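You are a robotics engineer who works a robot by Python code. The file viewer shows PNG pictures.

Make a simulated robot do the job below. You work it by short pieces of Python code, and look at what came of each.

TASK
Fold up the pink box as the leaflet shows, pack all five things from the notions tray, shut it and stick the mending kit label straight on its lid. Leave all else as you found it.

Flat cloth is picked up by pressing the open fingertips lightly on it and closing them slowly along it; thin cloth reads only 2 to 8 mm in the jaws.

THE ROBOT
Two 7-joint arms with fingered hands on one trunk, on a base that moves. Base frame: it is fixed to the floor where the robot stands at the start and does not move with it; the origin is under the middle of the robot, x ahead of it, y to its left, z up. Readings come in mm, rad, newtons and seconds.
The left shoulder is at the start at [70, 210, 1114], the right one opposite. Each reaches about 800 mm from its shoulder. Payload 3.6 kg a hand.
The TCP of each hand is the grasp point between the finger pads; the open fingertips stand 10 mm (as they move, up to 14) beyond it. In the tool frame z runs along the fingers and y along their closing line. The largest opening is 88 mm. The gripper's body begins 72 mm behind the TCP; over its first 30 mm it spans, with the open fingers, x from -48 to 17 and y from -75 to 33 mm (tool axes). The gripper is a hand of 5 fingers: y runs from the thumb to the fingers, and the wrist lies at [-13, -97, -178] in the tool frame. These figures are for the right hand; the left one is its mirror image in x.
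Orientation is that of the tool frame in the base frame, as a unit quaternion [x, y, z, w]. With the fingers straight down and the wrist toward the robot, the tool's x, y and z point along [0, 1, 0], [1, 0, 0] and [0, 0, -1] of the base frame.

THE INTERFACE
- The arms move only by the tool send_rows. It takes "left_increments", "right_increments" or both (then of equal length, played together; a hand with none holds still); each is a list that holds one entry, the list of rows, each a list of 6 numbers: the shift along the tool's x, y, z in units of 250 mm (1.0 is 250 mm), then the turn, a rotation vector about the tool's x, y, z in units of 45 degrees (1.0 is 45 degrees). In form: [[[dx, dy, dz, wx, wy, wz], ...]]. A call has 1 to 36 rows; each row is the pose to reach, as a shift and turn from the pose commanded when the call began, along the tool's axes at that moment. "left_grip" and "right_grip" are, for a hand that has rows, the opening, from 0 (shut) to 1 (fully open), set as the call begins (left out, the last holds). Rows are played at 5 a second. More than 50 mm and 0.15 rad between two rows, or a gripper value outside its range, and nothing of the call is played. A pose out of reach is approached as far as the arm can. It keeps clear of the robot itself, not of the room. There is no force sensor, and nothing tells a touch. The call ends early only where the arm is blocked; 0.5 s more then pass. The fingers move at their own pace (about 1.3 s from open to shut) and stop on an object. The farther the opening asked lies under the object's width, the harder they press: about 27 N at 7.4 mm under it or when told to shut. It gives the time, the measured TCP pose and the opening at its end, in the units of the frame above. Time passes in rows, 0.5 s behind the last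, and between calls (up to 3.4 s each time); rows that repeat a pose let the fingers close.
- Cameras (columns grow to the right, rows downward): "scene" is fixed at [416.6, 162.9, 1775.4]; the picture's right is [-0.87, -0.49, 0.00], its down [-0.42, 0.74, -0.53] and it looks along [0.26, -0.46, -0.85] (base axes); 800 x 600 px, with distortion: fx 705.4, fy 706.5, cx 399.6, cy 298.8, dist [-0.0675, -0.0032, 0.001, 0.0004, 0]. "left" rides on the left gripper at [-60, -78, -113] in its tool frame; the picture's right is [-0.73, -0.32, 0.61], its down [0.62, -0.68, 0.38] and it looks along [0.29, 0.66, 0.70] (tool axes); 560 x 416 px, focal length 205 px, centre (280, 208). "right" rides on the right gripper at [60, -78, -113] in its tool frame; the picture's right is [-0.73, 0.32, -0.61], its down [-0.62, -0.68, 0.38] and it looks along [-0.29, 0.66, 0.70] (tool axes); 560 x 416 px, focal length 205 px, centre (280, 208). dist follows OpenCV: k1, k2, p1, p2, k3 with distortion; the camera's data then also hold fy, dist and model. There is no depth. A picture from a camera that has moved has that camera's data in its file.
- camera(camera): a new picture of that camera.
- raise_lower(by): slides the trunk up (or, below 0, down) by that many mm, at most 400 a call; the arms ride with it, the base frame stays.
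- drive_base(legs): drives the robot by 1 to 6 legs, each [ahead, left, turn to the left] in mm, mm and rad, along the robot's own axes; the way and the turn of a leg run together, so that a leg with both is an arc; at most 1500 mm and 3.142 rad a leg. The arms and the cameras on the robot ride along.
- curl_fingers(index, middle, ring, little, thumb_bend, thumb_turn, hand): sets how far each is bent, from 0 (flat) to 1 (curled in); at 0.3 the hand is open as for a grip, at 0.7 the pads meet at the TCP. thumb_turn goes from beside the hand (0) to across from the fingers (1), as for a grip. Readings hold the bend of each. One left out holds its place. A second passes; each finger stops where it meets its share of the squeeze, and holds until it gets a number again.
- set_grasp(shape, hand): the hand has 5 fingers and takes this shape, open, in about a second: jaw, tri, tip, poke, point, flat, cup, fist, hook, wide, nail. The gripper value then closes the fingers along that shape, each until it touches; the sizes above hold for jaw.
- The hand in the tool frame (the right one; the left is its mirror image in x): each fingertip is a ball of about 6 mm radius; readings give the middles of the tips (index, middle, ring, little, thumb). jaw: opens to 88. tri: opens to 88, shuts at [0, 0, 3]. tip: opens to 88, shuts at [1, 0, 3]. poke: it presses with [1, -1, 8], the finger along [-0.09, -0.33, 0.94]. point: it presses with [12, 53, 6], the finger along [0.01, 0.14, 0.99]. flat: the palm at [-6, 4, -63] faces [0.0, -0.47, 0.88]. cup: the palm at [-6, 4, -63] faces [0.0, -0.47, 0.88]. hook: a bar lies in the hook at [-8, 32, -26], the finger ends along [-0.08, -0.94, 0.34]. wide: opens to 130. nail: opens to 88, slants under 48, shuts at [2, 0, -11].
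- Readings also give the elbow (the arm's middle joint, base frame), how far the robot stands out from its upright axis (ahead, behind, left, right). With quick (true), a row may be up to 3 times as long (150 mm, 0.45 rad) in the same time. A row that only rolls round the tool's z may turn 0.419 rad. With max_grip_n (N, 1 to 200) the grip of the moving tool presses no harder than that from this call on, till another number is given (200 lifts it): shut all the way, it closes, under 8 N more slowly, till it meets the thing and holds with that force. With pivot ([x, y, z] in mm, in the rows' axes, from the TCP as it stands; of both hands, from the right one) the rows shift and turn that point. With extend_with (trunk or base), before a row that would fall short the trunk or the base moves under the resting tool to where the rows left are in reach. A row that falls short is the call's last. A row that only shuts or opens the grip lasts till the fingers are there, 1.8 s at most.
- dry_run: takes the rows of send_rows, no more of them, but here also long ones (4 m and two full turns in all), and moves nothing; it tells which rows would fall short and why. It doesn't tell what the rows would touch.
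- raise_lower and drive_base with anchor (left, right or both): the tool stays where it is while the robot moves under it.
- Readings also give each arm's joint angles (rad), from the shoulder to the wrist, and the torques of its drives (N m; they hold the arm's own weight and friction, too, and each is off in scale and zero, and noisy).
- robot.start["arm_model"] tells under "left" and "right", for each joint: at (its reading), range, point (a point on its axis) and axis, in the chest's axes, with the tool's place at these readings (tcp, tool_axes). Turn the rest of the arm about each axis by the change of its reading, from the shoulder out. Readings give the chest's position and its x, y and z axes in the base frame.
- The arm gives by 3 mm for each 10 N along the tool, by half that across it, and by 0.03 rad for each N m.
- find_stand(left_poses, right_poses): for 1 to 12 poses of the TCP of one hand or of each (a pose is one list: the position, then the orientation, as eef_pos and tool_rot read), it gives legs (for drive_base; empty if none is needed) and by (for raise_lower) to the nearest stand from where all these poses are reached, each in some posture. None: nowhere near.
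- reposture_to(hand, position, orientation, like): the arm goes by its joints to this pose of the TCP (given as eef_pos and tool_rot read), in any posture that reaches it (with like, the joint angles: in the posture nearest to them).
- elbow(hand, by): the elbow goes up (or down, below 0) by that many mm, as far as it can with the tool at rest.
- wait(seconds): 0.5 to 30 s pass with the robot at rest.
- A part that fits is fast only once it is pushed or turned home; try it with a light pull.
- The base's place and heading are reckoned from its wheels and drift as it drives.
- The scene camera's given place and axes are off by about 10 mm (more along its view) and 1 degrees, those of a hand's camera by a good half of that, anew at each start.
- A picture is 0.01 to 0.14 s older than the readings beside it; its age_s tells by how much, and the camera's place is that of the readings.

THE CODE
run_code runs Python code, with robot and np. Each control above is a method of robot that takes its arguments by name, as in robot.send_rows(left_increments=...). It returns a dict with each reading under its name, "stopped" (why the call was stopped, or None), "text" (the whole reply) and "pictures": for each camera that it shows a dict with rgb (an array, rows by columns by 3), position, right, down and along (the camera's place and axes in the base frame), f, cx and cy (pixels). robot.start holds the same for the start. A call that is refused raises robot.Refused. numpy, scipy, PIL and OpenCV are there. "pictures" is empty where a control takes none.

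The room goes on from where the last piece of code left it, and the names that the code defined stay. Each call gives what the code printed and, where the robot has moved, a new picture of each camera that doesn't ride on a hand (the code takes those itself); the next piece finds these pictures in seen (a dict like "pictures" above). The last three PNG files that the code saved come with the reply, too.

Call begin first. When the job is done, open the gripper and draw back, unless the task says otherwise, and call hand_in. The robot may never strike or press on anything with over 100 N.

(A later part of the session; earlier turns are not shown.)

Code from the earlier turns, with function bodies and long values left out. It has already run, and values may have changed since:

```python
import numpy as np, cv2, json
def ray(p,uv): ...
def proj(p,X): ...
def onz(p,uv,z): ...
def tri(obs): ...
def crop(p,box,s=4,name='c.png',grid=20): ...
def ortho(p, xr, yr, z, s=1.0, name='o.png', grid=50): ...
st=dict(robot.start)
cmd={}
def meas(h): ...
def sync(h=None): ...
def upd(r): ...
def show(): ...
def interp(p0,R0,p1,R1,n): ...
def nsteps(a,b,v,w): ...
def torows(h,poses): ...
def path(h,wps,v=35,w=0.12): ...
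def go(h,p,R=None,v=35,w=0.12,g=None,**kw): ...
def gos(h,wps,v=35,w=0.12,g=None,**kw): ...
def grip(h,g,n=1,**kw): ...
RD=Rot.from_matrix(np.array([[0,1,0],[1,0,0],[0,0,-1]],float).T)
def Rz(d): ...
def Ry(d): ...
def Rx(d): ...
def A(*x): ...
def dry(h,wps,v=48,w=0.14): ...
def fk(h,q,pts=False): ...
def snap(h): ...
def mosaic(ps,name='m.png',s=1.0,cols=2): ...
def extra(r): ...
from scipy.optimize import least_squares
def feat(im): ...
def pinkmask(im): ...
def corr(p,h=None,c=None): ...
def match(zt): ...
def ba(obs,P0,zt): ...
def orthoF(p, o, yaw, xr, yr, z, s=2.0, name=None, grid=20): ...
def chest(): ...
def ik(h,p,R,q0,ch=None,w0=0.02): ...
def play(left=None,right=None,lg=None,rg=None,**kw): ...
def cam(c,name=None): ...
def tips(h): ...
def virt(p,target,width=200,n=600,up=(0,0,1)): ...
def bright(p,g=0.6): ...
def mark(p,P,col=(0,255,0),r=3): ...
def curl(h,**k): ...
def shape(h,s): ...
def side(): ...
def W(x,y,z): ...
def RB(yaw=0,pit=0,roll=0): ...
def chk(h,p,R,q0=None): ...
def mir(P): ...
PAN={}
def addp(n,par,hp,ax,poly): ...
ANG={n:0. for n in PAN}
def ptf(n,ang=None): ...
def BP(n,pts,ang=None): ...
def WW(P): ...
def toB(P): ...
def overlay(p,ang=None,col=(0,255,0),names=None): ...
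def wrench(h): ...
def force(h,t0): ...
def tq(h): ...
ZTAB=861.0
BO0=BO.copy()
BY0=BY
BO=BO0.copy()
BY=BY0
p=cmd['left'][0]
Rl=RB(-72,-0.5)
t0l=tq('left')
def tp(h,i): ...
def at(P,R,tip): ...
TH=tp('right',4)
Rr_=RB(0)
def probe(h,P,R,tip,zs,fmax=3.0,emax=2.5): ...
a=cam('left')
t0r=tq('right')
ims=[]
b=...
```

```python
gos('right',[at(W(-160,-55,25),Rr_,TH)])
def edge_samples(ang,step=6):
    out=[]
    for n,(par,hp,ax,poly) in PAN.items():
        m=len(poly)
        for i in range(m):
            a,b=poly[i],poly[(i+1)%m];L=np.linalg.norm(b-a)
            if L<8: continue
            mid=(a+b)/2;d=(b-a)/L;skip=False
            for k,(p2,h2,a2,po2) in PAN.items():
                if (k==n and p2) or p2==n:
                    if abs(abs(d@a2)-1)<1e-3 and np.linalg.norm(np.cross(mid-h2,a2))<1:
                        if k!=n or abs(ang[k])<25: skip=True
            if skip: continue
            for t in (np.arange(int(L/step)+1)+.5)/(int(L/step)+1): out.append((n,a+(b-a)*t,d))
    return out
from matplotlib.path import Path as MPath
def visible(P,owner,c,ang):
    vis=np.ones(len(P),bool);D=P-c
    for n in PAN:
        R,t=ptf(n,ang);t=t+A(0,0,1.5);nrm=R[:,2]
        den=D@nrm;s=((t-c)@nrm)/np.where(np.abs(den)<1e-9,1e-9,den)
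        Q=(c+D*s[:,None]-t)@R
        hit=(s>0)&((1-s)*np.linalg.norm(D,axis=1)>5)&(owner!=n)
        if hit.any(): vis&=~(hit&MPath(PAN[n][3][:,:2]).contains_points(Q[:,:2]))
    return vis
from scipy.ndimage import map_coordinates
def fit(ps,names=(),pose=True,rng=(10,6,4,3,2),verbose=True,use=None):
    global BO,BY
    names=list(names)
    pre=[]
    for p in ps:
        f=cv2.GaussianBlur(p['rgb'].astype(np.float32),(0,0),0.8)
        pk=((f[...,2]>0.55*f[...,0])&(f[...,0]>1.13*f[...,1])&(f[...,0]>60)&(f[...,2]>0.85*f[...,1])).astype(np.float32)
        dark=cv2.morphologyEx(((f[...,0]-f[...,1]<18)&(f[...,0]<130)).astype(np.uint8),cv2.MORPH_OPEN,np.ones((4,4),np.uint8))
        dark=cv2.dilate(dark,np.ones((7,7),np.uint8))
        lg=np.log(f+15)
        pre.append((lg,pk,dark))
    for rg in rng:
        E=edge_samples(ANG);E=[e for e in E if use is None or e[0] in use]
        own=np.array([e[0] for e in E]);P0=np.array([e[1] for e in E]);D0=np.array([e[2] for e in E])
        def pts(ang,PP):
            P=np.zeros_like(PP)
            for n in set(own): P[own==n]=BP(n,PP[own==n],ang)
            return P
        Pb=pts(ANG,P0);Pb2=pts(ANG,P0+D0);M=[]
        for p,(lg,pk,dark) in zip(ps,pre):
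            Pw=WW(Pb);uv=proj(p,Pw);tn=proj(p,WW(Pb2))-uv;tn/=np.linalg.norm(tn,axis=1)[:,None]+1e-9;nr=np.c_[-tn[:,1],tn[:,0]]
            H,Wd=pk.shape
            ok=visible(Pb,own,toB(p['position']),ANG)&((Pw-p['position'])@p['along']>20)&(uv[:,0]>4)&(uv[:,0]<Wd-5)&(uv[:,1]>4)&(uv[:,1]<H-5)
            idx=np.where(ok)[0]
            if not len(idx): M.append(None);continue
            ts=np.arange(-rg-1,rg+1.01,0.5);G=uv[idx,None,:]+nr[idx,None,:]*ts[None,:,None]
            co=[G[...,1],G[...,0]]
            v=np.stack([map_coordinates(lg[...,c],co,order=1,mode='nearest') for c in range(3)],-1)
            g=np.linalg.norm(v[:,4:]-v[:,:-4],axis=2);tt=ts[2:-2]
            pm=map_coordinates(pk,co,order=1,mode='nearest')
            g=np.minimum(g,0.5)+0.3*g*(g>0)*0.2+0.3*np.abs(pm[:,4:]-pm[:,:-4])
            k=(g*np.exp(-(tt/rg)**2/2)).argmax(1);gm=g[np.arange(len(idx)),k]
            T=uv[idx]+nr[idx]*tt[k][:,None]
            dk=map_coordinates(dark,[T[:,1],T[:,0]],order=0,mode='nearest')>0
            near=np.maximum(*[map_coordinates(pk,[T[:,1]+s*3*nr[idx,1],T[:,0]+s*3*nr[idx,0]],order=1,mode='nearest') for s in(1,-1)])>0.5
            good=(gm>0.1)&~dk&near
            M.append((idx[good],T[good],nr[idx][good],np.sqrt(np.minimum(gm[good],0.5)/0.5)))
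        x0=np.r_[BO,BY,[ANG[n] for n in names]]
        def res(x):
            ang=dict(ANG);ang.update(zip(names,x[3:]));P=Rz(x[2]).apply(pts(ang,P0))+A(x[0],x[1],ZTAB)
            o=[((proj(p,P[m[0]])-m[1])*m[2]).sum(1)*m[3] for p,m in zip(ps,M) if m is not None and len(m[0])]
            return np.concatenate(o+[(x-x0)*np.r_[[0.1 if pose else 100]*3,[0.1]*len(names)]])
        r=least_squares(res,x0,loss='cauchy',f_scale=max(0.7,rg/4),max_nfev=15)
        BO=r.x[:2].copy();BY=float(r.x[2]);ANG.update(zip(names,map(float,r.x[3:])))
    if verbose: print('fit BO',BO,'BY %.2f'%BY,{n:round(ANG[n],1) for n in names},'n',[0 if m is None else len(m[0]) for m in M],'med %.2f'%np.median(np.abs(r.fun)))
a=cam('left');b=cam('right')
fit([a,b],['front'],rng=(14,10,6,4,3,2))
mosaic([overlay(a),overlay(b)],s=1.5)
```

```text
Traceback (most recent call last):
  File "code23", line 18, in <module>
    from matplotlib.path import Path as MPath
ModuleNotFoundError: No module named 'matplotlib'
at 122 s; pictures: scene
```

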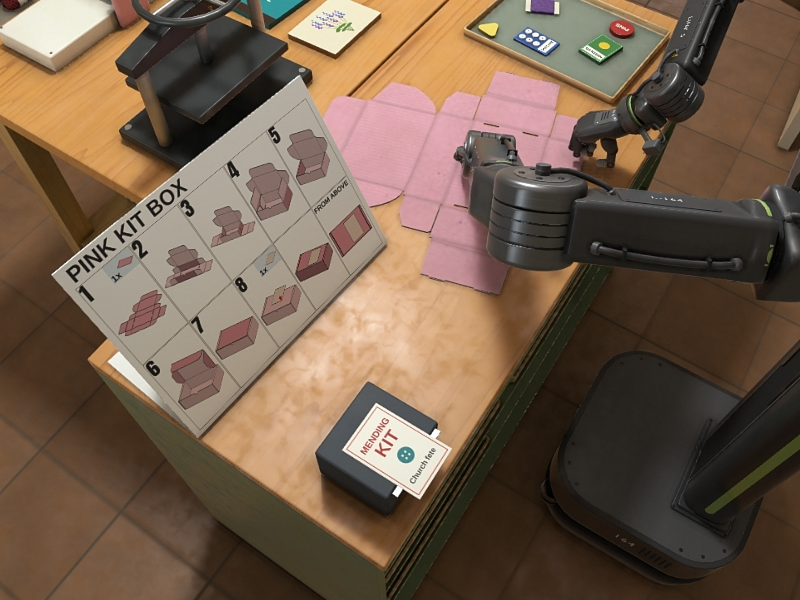

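```python
def inpoly(poly,Q):
    x,y=Q[:,0],Q[:,1];ins=np.zeros(len(Q),bool)
    for i in range(len(poly)):
        x1,y1=poly[i][:2];x2,y2=poly[(i+1)%len(poly)][:2]
        if y1==y2: continue
        ins^=((y1>y)!=(y2>y))&(x<(x2-x1)*(y-y1)/(y2-y1)+x1)
    return ins
def visible(P,owner,c,ang):
    vis=np.ones(len(P),bool);D=P-c
    for n in PAN:
        R,t=ptf(n,ang);t=t+A(0,0,1.5);nrm=R[:,2]
        den=D@nrm;s=((t-c)@nrm)/np.where(np.abs(den)<1e-9,1e-9,den)
        Q=(c+D*s[:,None]-t)@R
        hit=(s>0)&((1-s)*np.linalg.norm(D,axis=1)>5)&(owner!=n)
        if hit.any(): vis&=~(hit&inpoly(PAN[n][3],Q))
    return vis
from scipy.ndimage import map_coordinates
def fit(ps,names=(),pose=True,rng=(10,6,4,3,2),verbose=True,use=None):
    global BO,BY
    names=list(names)
    pre=[]
    for p in ps:
        f=cv2.GaussianBlur(p['rgb'].astype(np.float32),(0,0),0.8)
        pk=((f[...,2]>0.55*f[...,0])&(f[...,0]>1.13*f[...,1])&(f[...,0]>60)&(f[...,2]>0.85*f[...,1])).astype(np.float32)
        dark=cv2.morphologyEx(((f[...,0]-f[...,1]<18)&(f[...,0]<130)).astype(np.uint8),cv2.MORPH_OPEN,np.ones((4,4),np.uint8))
        dark=cv2.dilate(dark,np.ones((7,7),np.uint8))
        lg=np.log(f+15)
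        pre.append((lg,pk,dark))
    for rg in rng:
        E=edge_samples(ANG);E=[e for e in E if use is None or e[0] in use]
        own=np.array([e[0] for e in E]);P0=np.array([e[1] for e in E]);D0=np.array([e[2] for e in E])
        def pts(ang,PP):
            P=np.zeros_like(PP)
            for n in set(own): P[own==n]=BP(n,PP[own==n],ang)
            return P
        Pb=pts(ANG,P0);Pb2=pts(ANG,P0+D0);M=[]
        for p,(lg,pk,dark) in zip(ps,pre):
            Pw=WW(Pb);uv=proj(p,Pw);tn=proj(p,WW(Pb2))-uv;tn/=np.linalg.norm(tn,axis=1)[:,None]+1e-9;nr=np.c_[-tn[:,1],tn[:,0]]
            H,Wd=pk.shape
            ok=visible(Pb,own,toB(p['position']),ANG)&((Pw-p['position'])@p['along']>20)&(uv[:,0]>4)&(uv[:,0]<Wd-5)&(uv[:,1]>4)&(uv[:,1]<H-5)
            idx=np.where(ok)[0]
            if not len(idx): M.append(None);continue
            ts=np.arange(-rg-1,rg+1.01,0.5);G=uv[idx,None,:]+nr[idx,None,:]*ts[None,:,None]
            co=[G[...,1],G[...,0]]
            v=np.stack([map_coordinates(lg[...,c],co,order=1,mode='nearest') for c in range(3)],-1)
            g=np.linalg.norm(v[:,4:]-v[:,:-4],axis=2);tt=ts[2:-2]
            pm=map_coordinates(pk,co,order=1,mode='nearest')
            g=np.minimum(g,0.5)+0.06*g+0.3*np.abs(pm[:,4:]-pm[:,:-4])
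            k=(g*np.exp(-(tt/rg)**2/2)).argmax(1);gm=g[np.arange(len(idx)),k]
            T=uv[idx]+nr[idx]*tt[k][:,None]
            dk=map_coordinates(dark,[T[:,1],T[:,0]],order=0,mode='nearest')>0
            near=np.maximum(*[map_coordinates(pk,[T[:,1]+s*3*nr[idx,1],T[:,0]+s*3*nr[idx,0]],order=1,mode='nearest') for s in(1,-1)])>0.5
            good=(gm>0.1)&~dk&near
            M.append((idx[good],T[good],nr[idx][good],np.sqrt(np.minimum(gm[good],0.5)/0.5)))
        x0=np.r_[BO,BY,[ANG[n] for n in names]]
        def res(x):
            ang=dict(ANG);ang.update(zip(names,x[3:]));P=Rz(x[2]).apply(pts(ang,P0))+A(x[0],x[1],ZTAB)
            o=[((proj(p,P[m[0]])-m[1])*m[2]).sum(1)*m[3] for p,m in zip(ps,M) if m is not None and len(m[0])]
            return np.concatenate(o+[(x-x0)*np.r_[[0.1 if pose else 100]*3,[0.1]*len(names)]])
        r=least_squares(lambda d:res(x0+d),np.zeros(len(x0)),loss='cauchy',f_scale=max(0.7,rg/4),max_nfev=15)
        x=x0+r.x
        BO=x[:2].copy();BY=float(x[2]);ANG.update(zip(names,map(float,x[3:])))
    if verbose: print('fit BO',BO,'BY %.2f'%BY,{n:round(ANG[n],1) for n in names},'n',[0 if m is None else len(m[0]) for m in M],'med %.2f'%np.median(np.abs(r.fun)))
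a=cam('left');b=cam('right');s=cam('scene')
fit([a,b,s],['front'],rng=(14,10,6,4,3,2))
mosaic([overlay(a),overlay(b)],s=1.5)
```

```text
fit BO [ 692.53 -664.1 ] BY 11.04 {'front': 2.8} n [198, 156, 307] med 0.48
at 125 s; pictures: m.png
```

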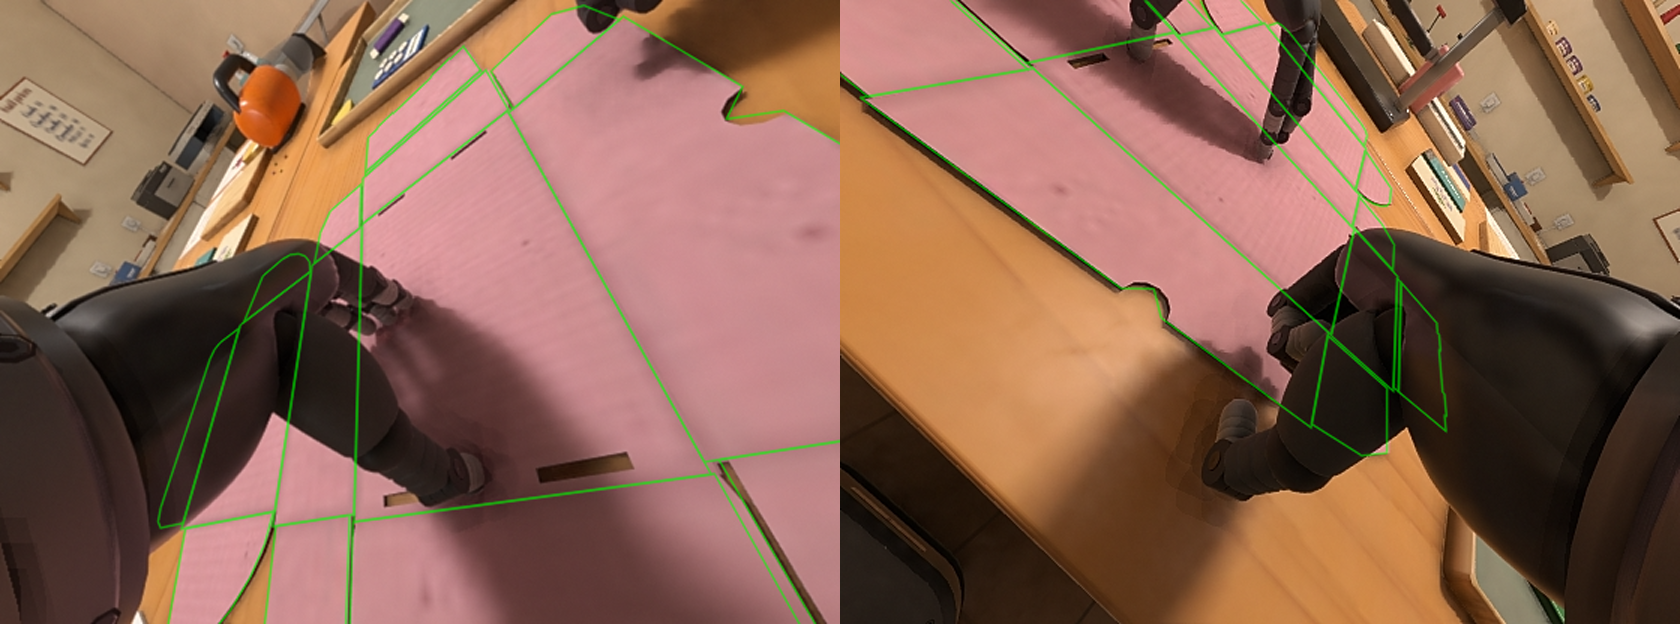

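```python
go('left',cmd['left'][0]-A(0,0,2));print(force('left',t0l))
TH=A(0.8,-24.2,-11.3);Y0=-40
gos('right',[at(W(-156,Y0,15),RB(0),TH)]);t0r=tq('right')
gos('right',[at(W(-152,Y0,5),RB(0),TH),at(W(-142,Y0,5),RB(0),TH)],v=3)
print(toB(tips('right')[4]),force('right',t0r))
ims=[]
for X,Z,pit in [(-141,9,-8),(-140.5,13,-18),(-140,17,-28)]:
    go('right',*at(W(X,Y0,Z),RB(0,pit),TH),v=3,w=0.04)
    print(X,toB(tips('right')[4]),force('right',t0r),st['right_fingertips'][4])
    b=cam('right');ims.append(overlay(bright(virt(b,W(-135,Y0+15,0),110,500)),names=['front','base']))
mosaic(ims,cols=3)
```

```text
[ 1.76 -0.72 13.37]
[-144.71  -39.73    6.26] [-4.29 -0.9   2.53]
-141 [-143.32  -37.55    7.72] [-1.6   0.72 -2.75] [0.6, -25.6, -11.5]
-140.5 [-141.91  -39.53   11.12] [-1.51 -0.49 -2.49] [0.6, -25.6, -11.5]
-140 [-143.04  -39.17   14.72] [ 4.24  3.24 -6.55] [0.6, -25.6, -11.5]
at 135 s; pictures: scene, m.png
```

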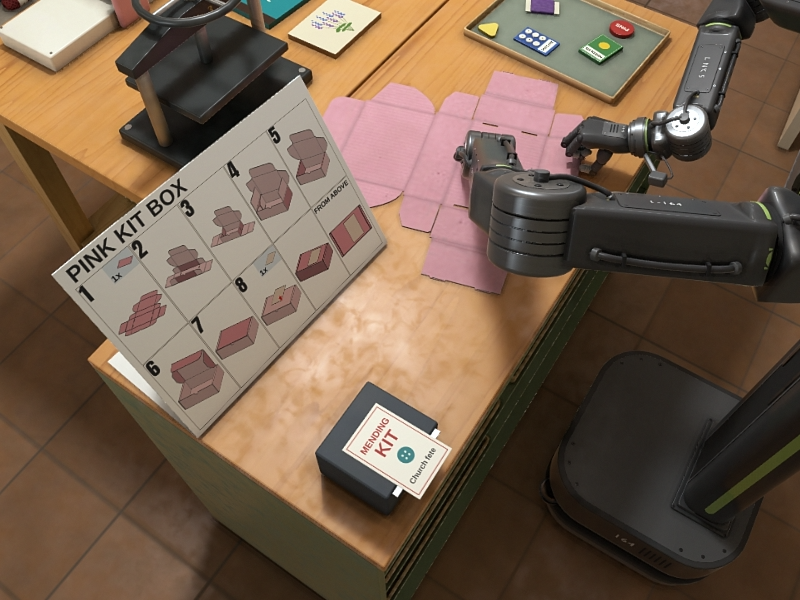

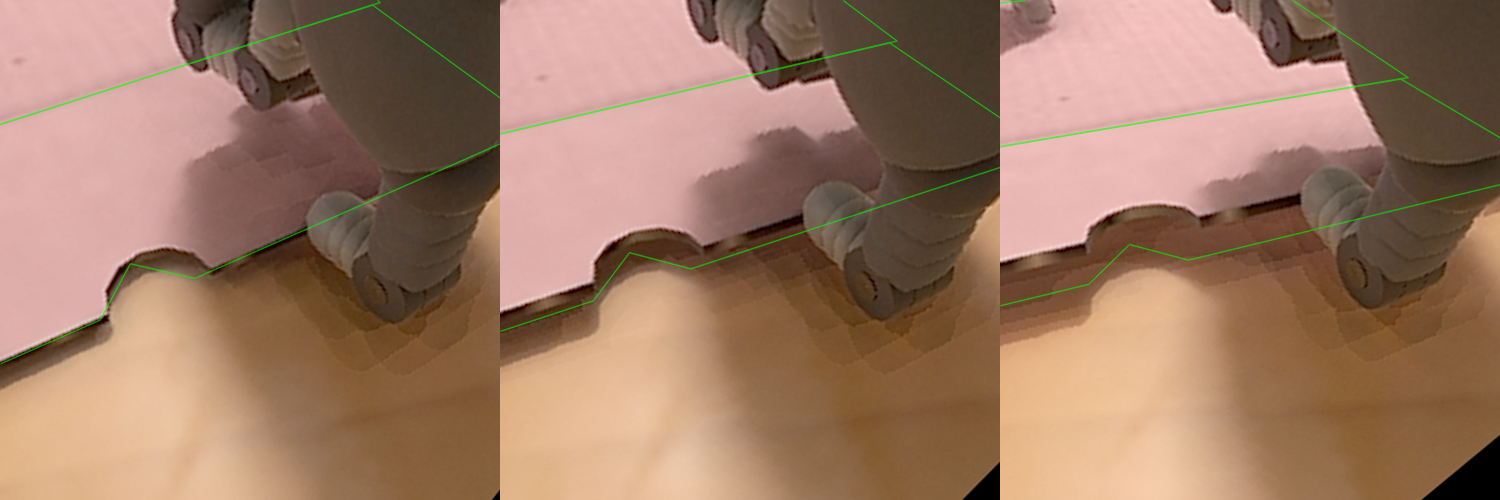

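```python
def fw(th,r,n,Y):
    t=np.radians(th);return W(-69.3-r*np.cos(t)-n*np.sin(t),Y,1+r*np.sin(t)-n*np.cos(t))
wps=[at(fw(th,r,n,Y0),RB(0,pit),TH) for th,r,n,pit in [(17,71.5,1.5,-32),(23,70,4,-35),(30,67,6.5,-35),(38,63,8,-33),(48,60,8.5,-30),(60,59,8.5,-27)]]
gos('right',wps,v=4,w=0.04);print(toB(tips('right')[4]),force('right',t0r),force('left',t0l))
a=cam('left');b=cam('right');ANG['front']=57
fit([a,b],['front'],rng=(14,10,6,4,3,2))
mosaic([overlay(a),overlay(b)],s=1.5)
```

```text
[-111.86  -40.31   47.21] [-4.61 -1.01 -0.31] [ 4.69 -0.38 12.63]
fit BO [ 706.88 -663.16] BY 14.99 {'front': 46.5} n [190, 164] med 0.47
at 141 s; pictures: scene, m.png
```

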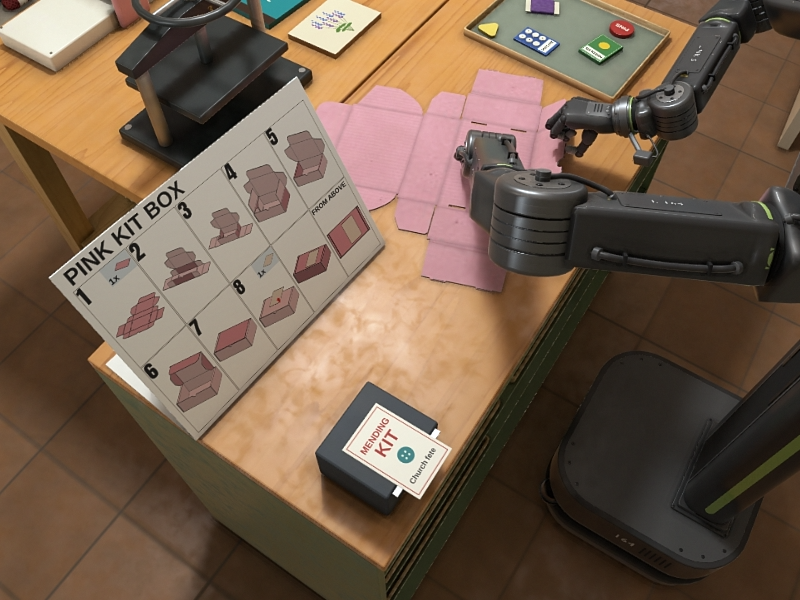

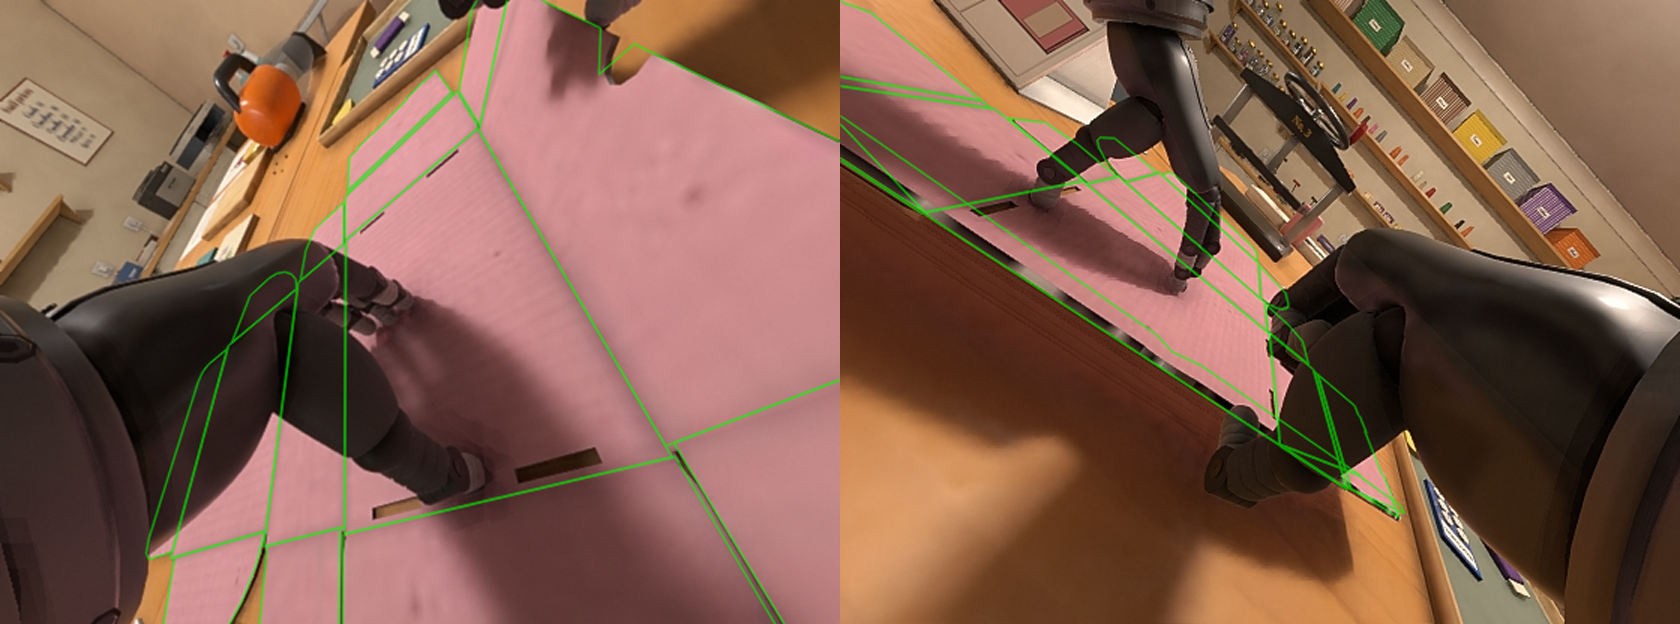

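```python
p=toB(tips('right')[4])
gos('right',[at(WW(p+A(-14,0,-6)),RB(0,-20),TH),at(WW(p+A(-45,0,-6)),RB(0,0),TH)],v=6,w=0.06)
a=cam('left');b=cam('right');s=cam('scene');ANG['front']=35
fit([a,b],['front'],rng=(20,14,10,6,4,3,2))
mosaic([overlay(a),overlay(b)],s=1.5)
```

```text
fit BO [ 708.11 -660.47] BY 14.96 {'front': 22.2} n [200, 174] med 0.49
at 146 s; pictures: scene, m.png
```

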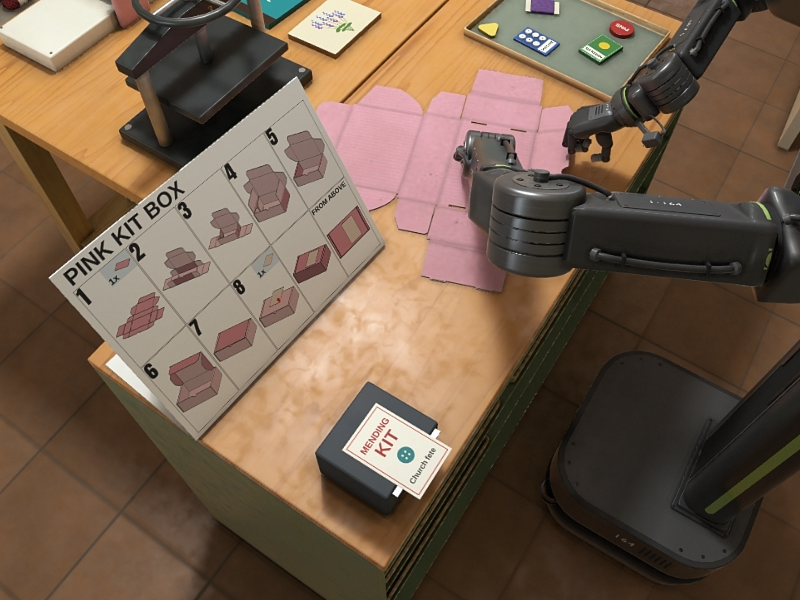

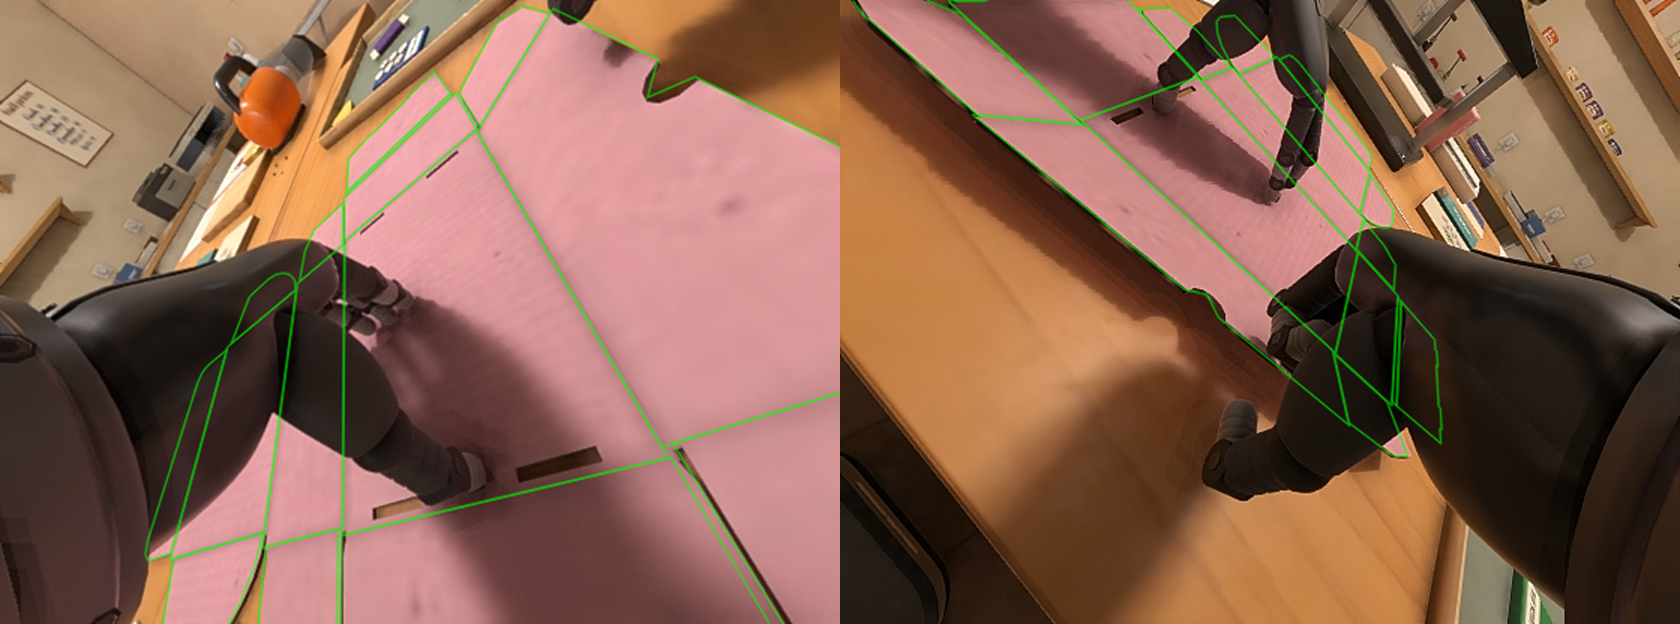

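```python
def hold(h,X,Y,R,z=0,up=40):
    p=cmd[h][0].copy();p[2]=max(p[2],ZTAB+up)
    gos(h,[(p,None),(W(X,Y,up),R),(W(X,Y,20),R)])
    go(h,W(X,Y,z),R,v=6)
go('left',cmd['left'][0]+A(0,0,25))
hold('left',28,48,RB(-78,-0.5),z=1,up=30);show();print(force('left',t0l))
Y0=-30
gos('right',[at(W(-160,Y0,11),RB(0,-5),TH),at(fw(24,58,9,Y0),RB(0,-5),TH)],v=8)
wps=[at(fw(th,58,8.5,Y0),RB(0,-5),TH) for th in [35,45,55,65,75,85]]
gos('right',wps,v=6);print(toB(tips('right')[4]),force('right',t0r),force('left',t0l))
a=cam('left');b=cam('right');ANG['front']=84
fit([a,b],['front'],rng=(14,10,6,4,3,2))
mosaic([overlay(a),overlay(b)],s=1.5)
```

```text
left [ 723.  -607.8  870. ] err [ 0.22 -0.93  8.  ] rot [-0.84 -0.79 -0.13] w 81.4 q [ 1.54  0.54 -2.06  1.49  1.71 -0.39 -0.18]
right [ 570.6 -728.3  888.6] err [ 0.04  2.93 -2.31] rot [ 0.02 -0.16 -0.03] w 27.4 q [ 1.17  0.76 -1.68  2.26  0.46 -1.27  1.34]
[ 1.22 -1.53 13.51]
[-85.3  -29.52  56.47] [-3.41 -0.45 -6.25] [ 1.85 -0.41 15.45]
fit BO [ 709.84 -663.05] BY 15.44 {'front': 79.9} n [188, 129] med 0.36
at 158 s; pictures: scene, m.png
```

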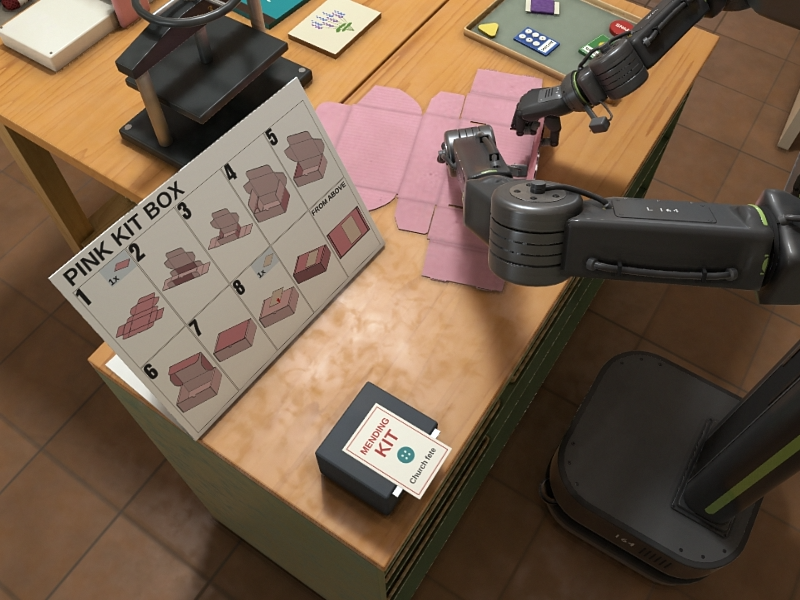

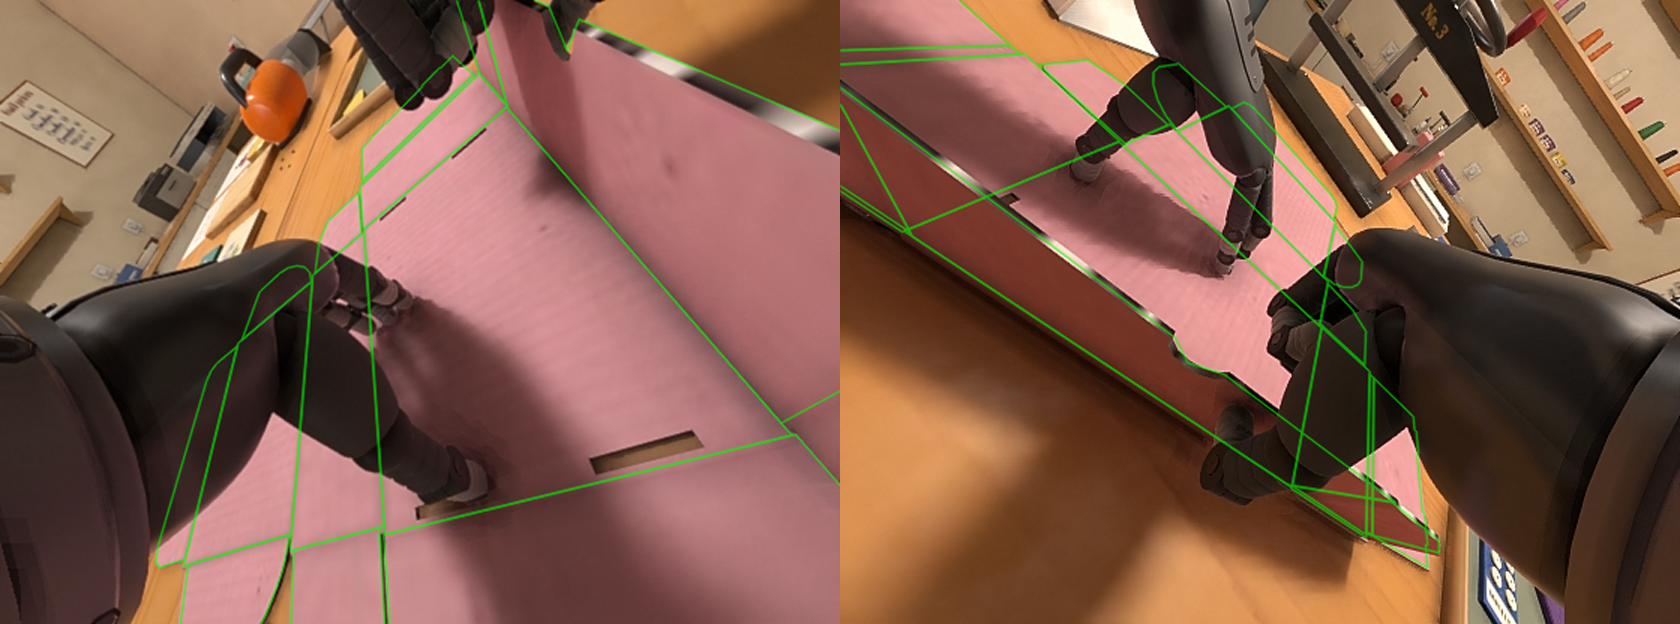

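```python
wps=[at(fw(th,58,8.5,Y0),RB(0,-5),TH) for th in [95,105,115,123]]
gos('right',wps,v=6);print(toB(tips('right')[4]),force('right',t0r),force('left',t0l))
a=cam('left');b=cam('right');ANG['front']=117
fit([a,b],['front'],rng=(14,10,6,4,3,2));o1=[overlay(a),overlay(b)]
wps=[at(fw(th,58,8.5,Y0),RB(0,-5),TH) for th in [110,95,80,65,55]]
gos('right',wps,v=10)
a=cam('left');b=cam('right');ANG['front']=88
fit([a,b],['front'],rng=(20,14,10,6,4,3,2))
mosaic(o1+[overlay(a),overlay(b)],s=1.2)
```

```text
[-46.48 -29.04  53.86] [-4.81 -1.26 -2.78] [ 2.01 -0.42 15.  ]
fit BO [ 708.55 -664.08] BY 15.33 {'front': 123.7} n [175, 169] med 0.52
fit BO [ 708.88 -663.72] BY 15.50 {'front': 86.5} n [168, 108] med 0.43
at 166 s; pictures: scene, m.png
```

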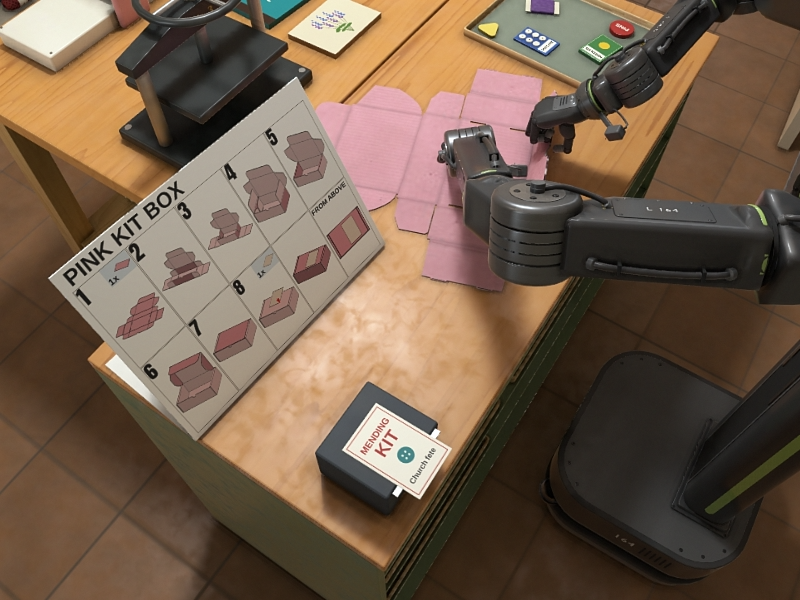

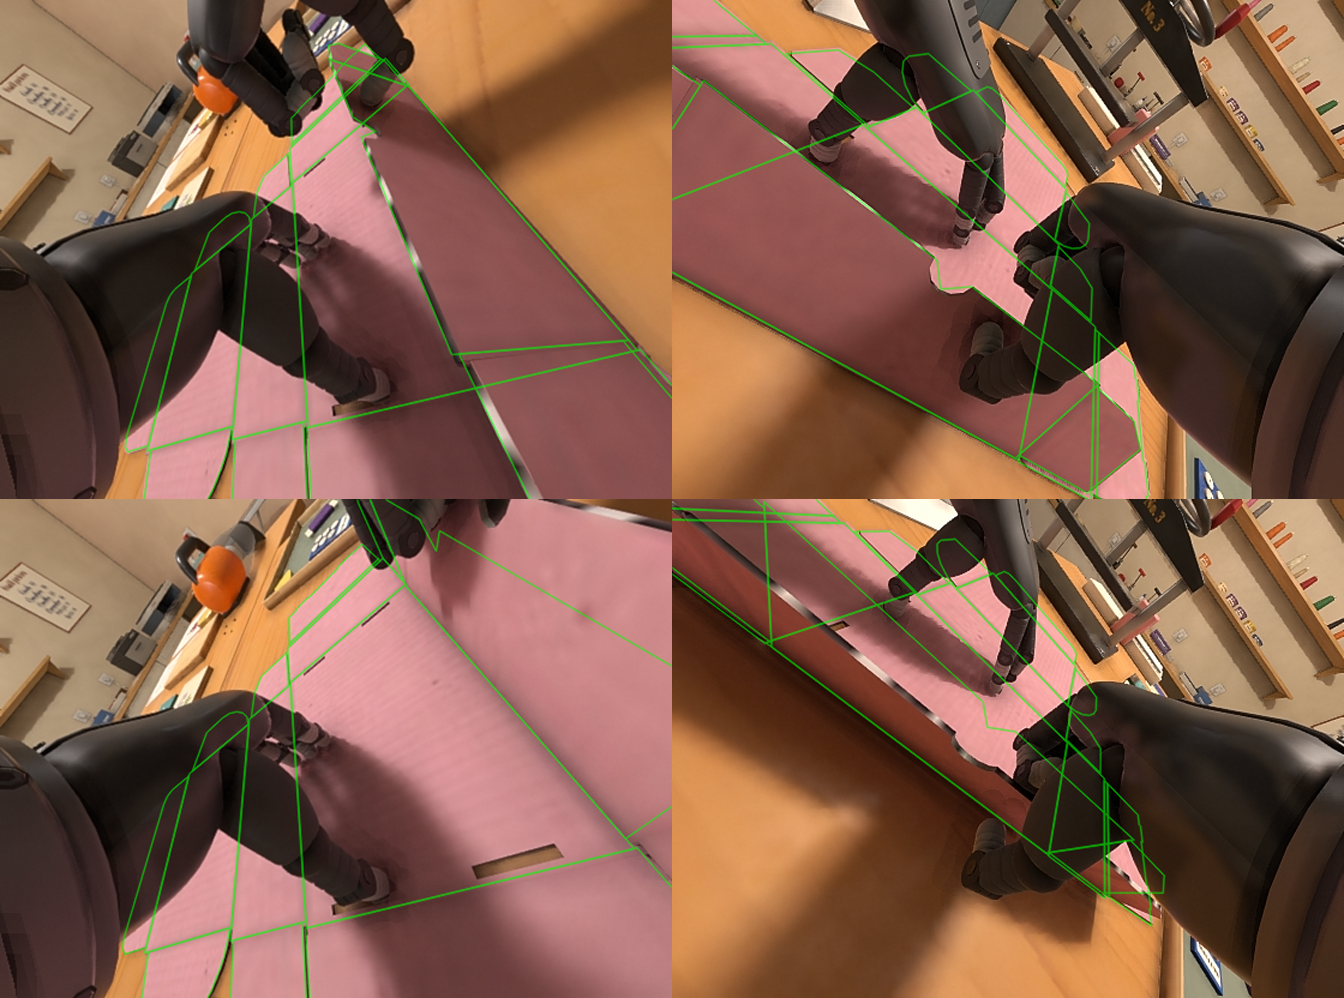

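```python
def desc(n): return [n]+[d for k in PAN if PAN[k][0]==n for d in desc(k)]
def scan(ps,n,lo,hi,step=2,only=None):
    names=only or desc(n);sc=[];angs=np.arange(lo,hi+.1,step)
    pre=[]
    for p in ps:
        f=cv2.GaussianBlur(p['rgb'].astype(np.float32),(0,0),1.2)
        dark=cv2.morphologyEx(((f[...,0]-f[...,1]<18)&(f[...,0]<130)).astype(np.uint8),cv2.MORPH_OPEN,np.ones((6,6),np.uint8))
        pk=((f[...,2]>0.55*f[...,0])&(f[...,0]>1.13*f[...,1])&(f[...,0]>50)&(f[...,2]>0.85*f[...,1])).astype(np.uint8)
        lg=np.log(f+15);m=(cv2.dilate(dark,np.ones((7,7),np.uint8))==0)&(cv2.dilate(pk,np.ones((9,9),np.uint8))>0)
        pre.append((cv2.Sobel(lg,cv2.CV_32F,1,0)*m[...,None]/8,cv2.Sobel(lg,cv2.CV_32F,0,1)*m[...,None]/8))
    E=[e for e in edge_samples({k:0 for k in ANG},4) if e[0] in names]
    own=np.array([e[0] for e in E]);P0=np.array([e[1] for e in E]);D0=np.array([e[2] for e in E])
    for a_ in angs:
        ang=dict(ANG);ang[n]=a_;P=np.zeros_like(P0);P2=P.copy()
        for k in set(own): P[own==k]=BP(k,P0[own==k],ang);P2[own==k]=BP(k,(P0+D0)[own==k],ang)
        t=0
        for p,(gx,gy) in zip(ps,pre):
            Pw=WW(P);uv=proj(p,Pw);tn=proj(p,WW(P2))-uv;tn/=np.linalg.norm(tn,axis=1)[:,None]+1e-9
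            H,Wd=gx.shape[:2]
            ok=visible(P,own,toB(p['position']),ang)&((Pw-p['position'])@p['along']>20)&(uv[:,0]>2)&(uv[:,0]<Wd-3)&(uv[:,1]>2)&(uv[:,1]<H-3)
            u=np.round(uv[ok]).astype(int);g=np.linalg.norm(-gx[u[:,1],u[:,0]]*tn[ok,1:2]+gy[u[:,1],u[:,0]]*tn[ok,0:1],axis=1)
            t+=np.minimum(g,0.08).sum()
        sc.append(t)
    sc=np.array(sc);k=sc.argmax();ANG[n]=float(angs[k]);print('scan',n,angs[k],'score %.1f median %.1f'%(sc[k],np.median(sc)))
p=toB(tips('right')[4])
gos('right',[at(WW(p+A(0,0,15)),RB(0,-5),TH),at(WW(p+A(-5,0,50)),RB(0,-5),TH),at(W(-130,-100,110),RB(0,5),TH)],v=10)
a=cam('left');b=cam('right');scan([a,b],'front',40,110)
fit([a,b],['front','efL','efR'],rng=(6,4,3,2))
mosaic([overlay(a),overlay(b)],s=1.3)
```

```text
scan front 78.0 score 8.1 median 2.8
fit BO [ 709.56 -664.17] BY 15.53 {'front': 77.2, 'efL': 8.3, 'efR': -0.1} n [216, 175] med 0.39
at 172 s; pictures: scene, m.png
```

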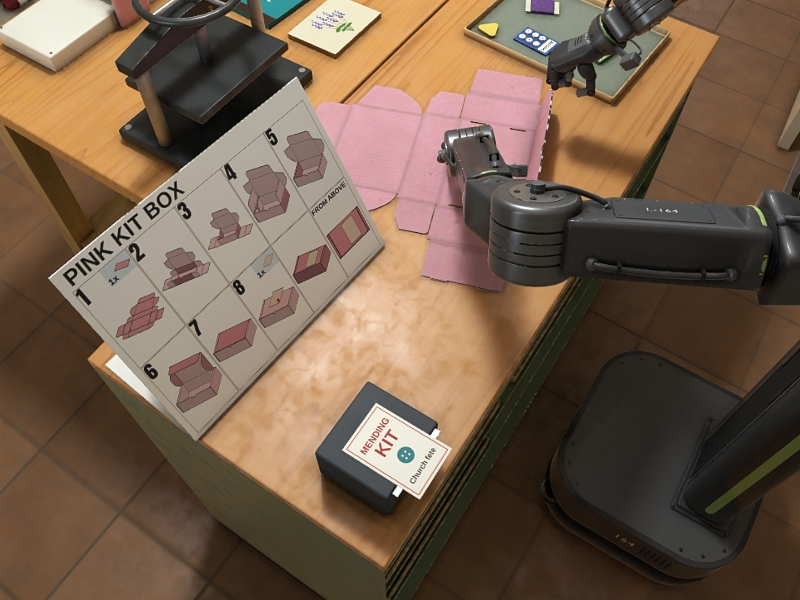

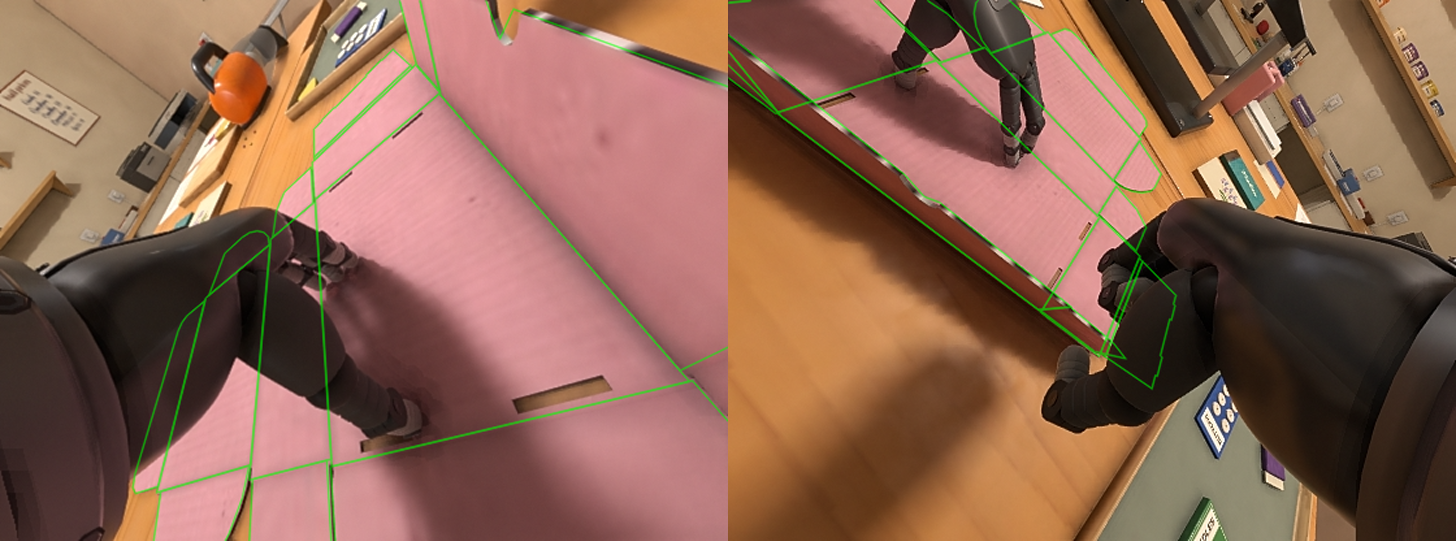

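```python
ANG['efL']=0;ANG['efR']=0
shape('right','jaw');grip('right',0.5,6);print(st['right_fingertips'])
Rg=RB(0,-13)
gos('right',[(fw(77,110,0,-35),Rg),(fw(77,50,0,-35),Rg)],v=15)
go('left',cmd['left'][0]+A(0,0,30),v=15);
grip('right',0,6,max_grip_n=12);print(st['right_grip_width'],st['right_fingertips'])
gos('left',[(cmd['left'][0]+A(0,0,90),None),(A(620,-480,1040),Rz(-35)*RD)])
pl=toB(cmd['right'][0]);BO0=BO.copy();BY0=BY;wps=[]
for s_ in np.linspace(0,1,7)[1:]:
    BO=BO0+(A(620,-648)-BO0)*s_;BY=BY0+(-3.8-BY0)*s_
    wps.append((WW(pl+A(0,0,2 if s_<1 else 0)),RB(0,-13)))
gos('right',wps,v=8,w=0.03);show()
a=cam('left');b=cam('right');s=cam('scene')
fit([a,b,s],['front'],rng=(14,10,6,4,3,2))
mosaic([overlay(a),overlay(b)],s=1.3)
```

```text
[[5.5, 27.5, 4.2], [-9.0, 27.4, 3.3], [-23.0, 29.1, 0.4], [-36.6, 30.5, -10.3], [-0.1, -27.8, 2.7]]
0.3 [[1.1, 1.7, 2.9], [-9.2, 2.9, 2.1], [-23.4, 1.0, -0.2], [-35.7, 0.3, -9.8], [0.3, -7.8, 1.9]]
left [ 618.6 -480.1 1038.3] err [-1.4 -0.1 -1.7] rot [-0.05 -0.15  0.03] w 82.5 q [ 2.14  1.13 -2.19  2.29  1.26 -0.82  0.74]
right [ 538.5 -675.6  910.1] err [ 1.19  1.98 -0.62] rot [ 0.   -0.24  0.13] w 0.1 q [ 1.97 -0.12 -2.46  2.34  0.65 -1.42  2.77]
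fit BO [ 617.83 -649.84] BY -7.84 {'front': 76.9} n [347, 199, 309] med 0.48
at 191 s; pictures: scene, m.png
```

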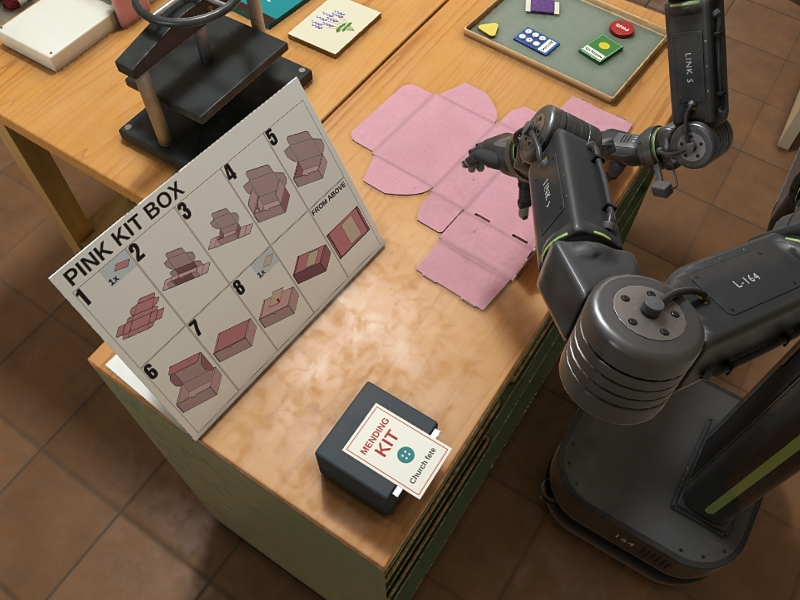

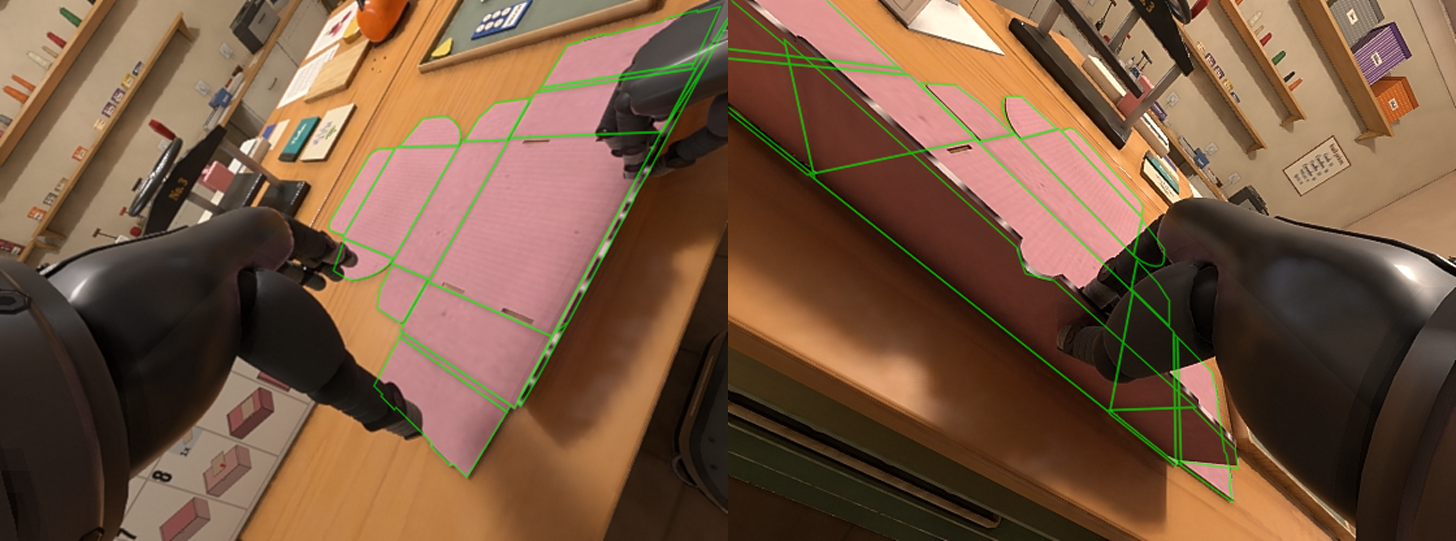

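```python
p,R=cmd['right'];c=A(BO[0],BO[1],p[2])
gos('right',[(c+Rz(4).apply(p-c)+A(0,0,1),Rz(4)*R),(c+Rz(4).apply(p-c),Rz(4)*R)],v=3,w=0.02);BY+=4
a=cam('left');b=cam('right');s=cam('scene')
fit([a,b,s],['front'],rng=(10,6,4,3,2))
chk('left',W(95,60,10),RB(-80))
print(toB(cmd['right'][0]),toB(meas('right')[0]))
grip('left',0.6,3)
hold('left',95,60,RB(-80,-0.5),z=4,up=60);show()
a=cam('left');b=cam('right')
mosaic([overlay(a),overlay(b)],s=1.1)
```

```text
fit BO [ 618.94 -654.  ] BY -6.87 {'front': 77.4} n [352, 209, 308] med 0.47
left [ 720.44 -605.8   871.  ] q [ 1.24  0.52 -1.54  1.29  1.83 -0.9  -0.89] err 0.0 margin 0.52 elbow [ 518.95 -313.97 1114.56]
[-75.44 -38.43  49.72] [-74.64 -37.09  48.7 ]
left [ 719.3 -605.7  872.8] err [-1.14  0.1   7.8 ] rot [ 0.05 -0.33  0.08] w 52.5 q [ 1.41  0.52 -1.82  1.3   2.08 -0.74 -0.97]
right [ 540.3 -680.9  910.6] err [ 0.86  2.23 -0.12] rot [-0.16  0.02 -0.22] w 0.1 q [ 1.96 -0.05 -2.47  2.37  0.56 -1.41  2.69]
at 199 s; pictures: scene, m.png
```

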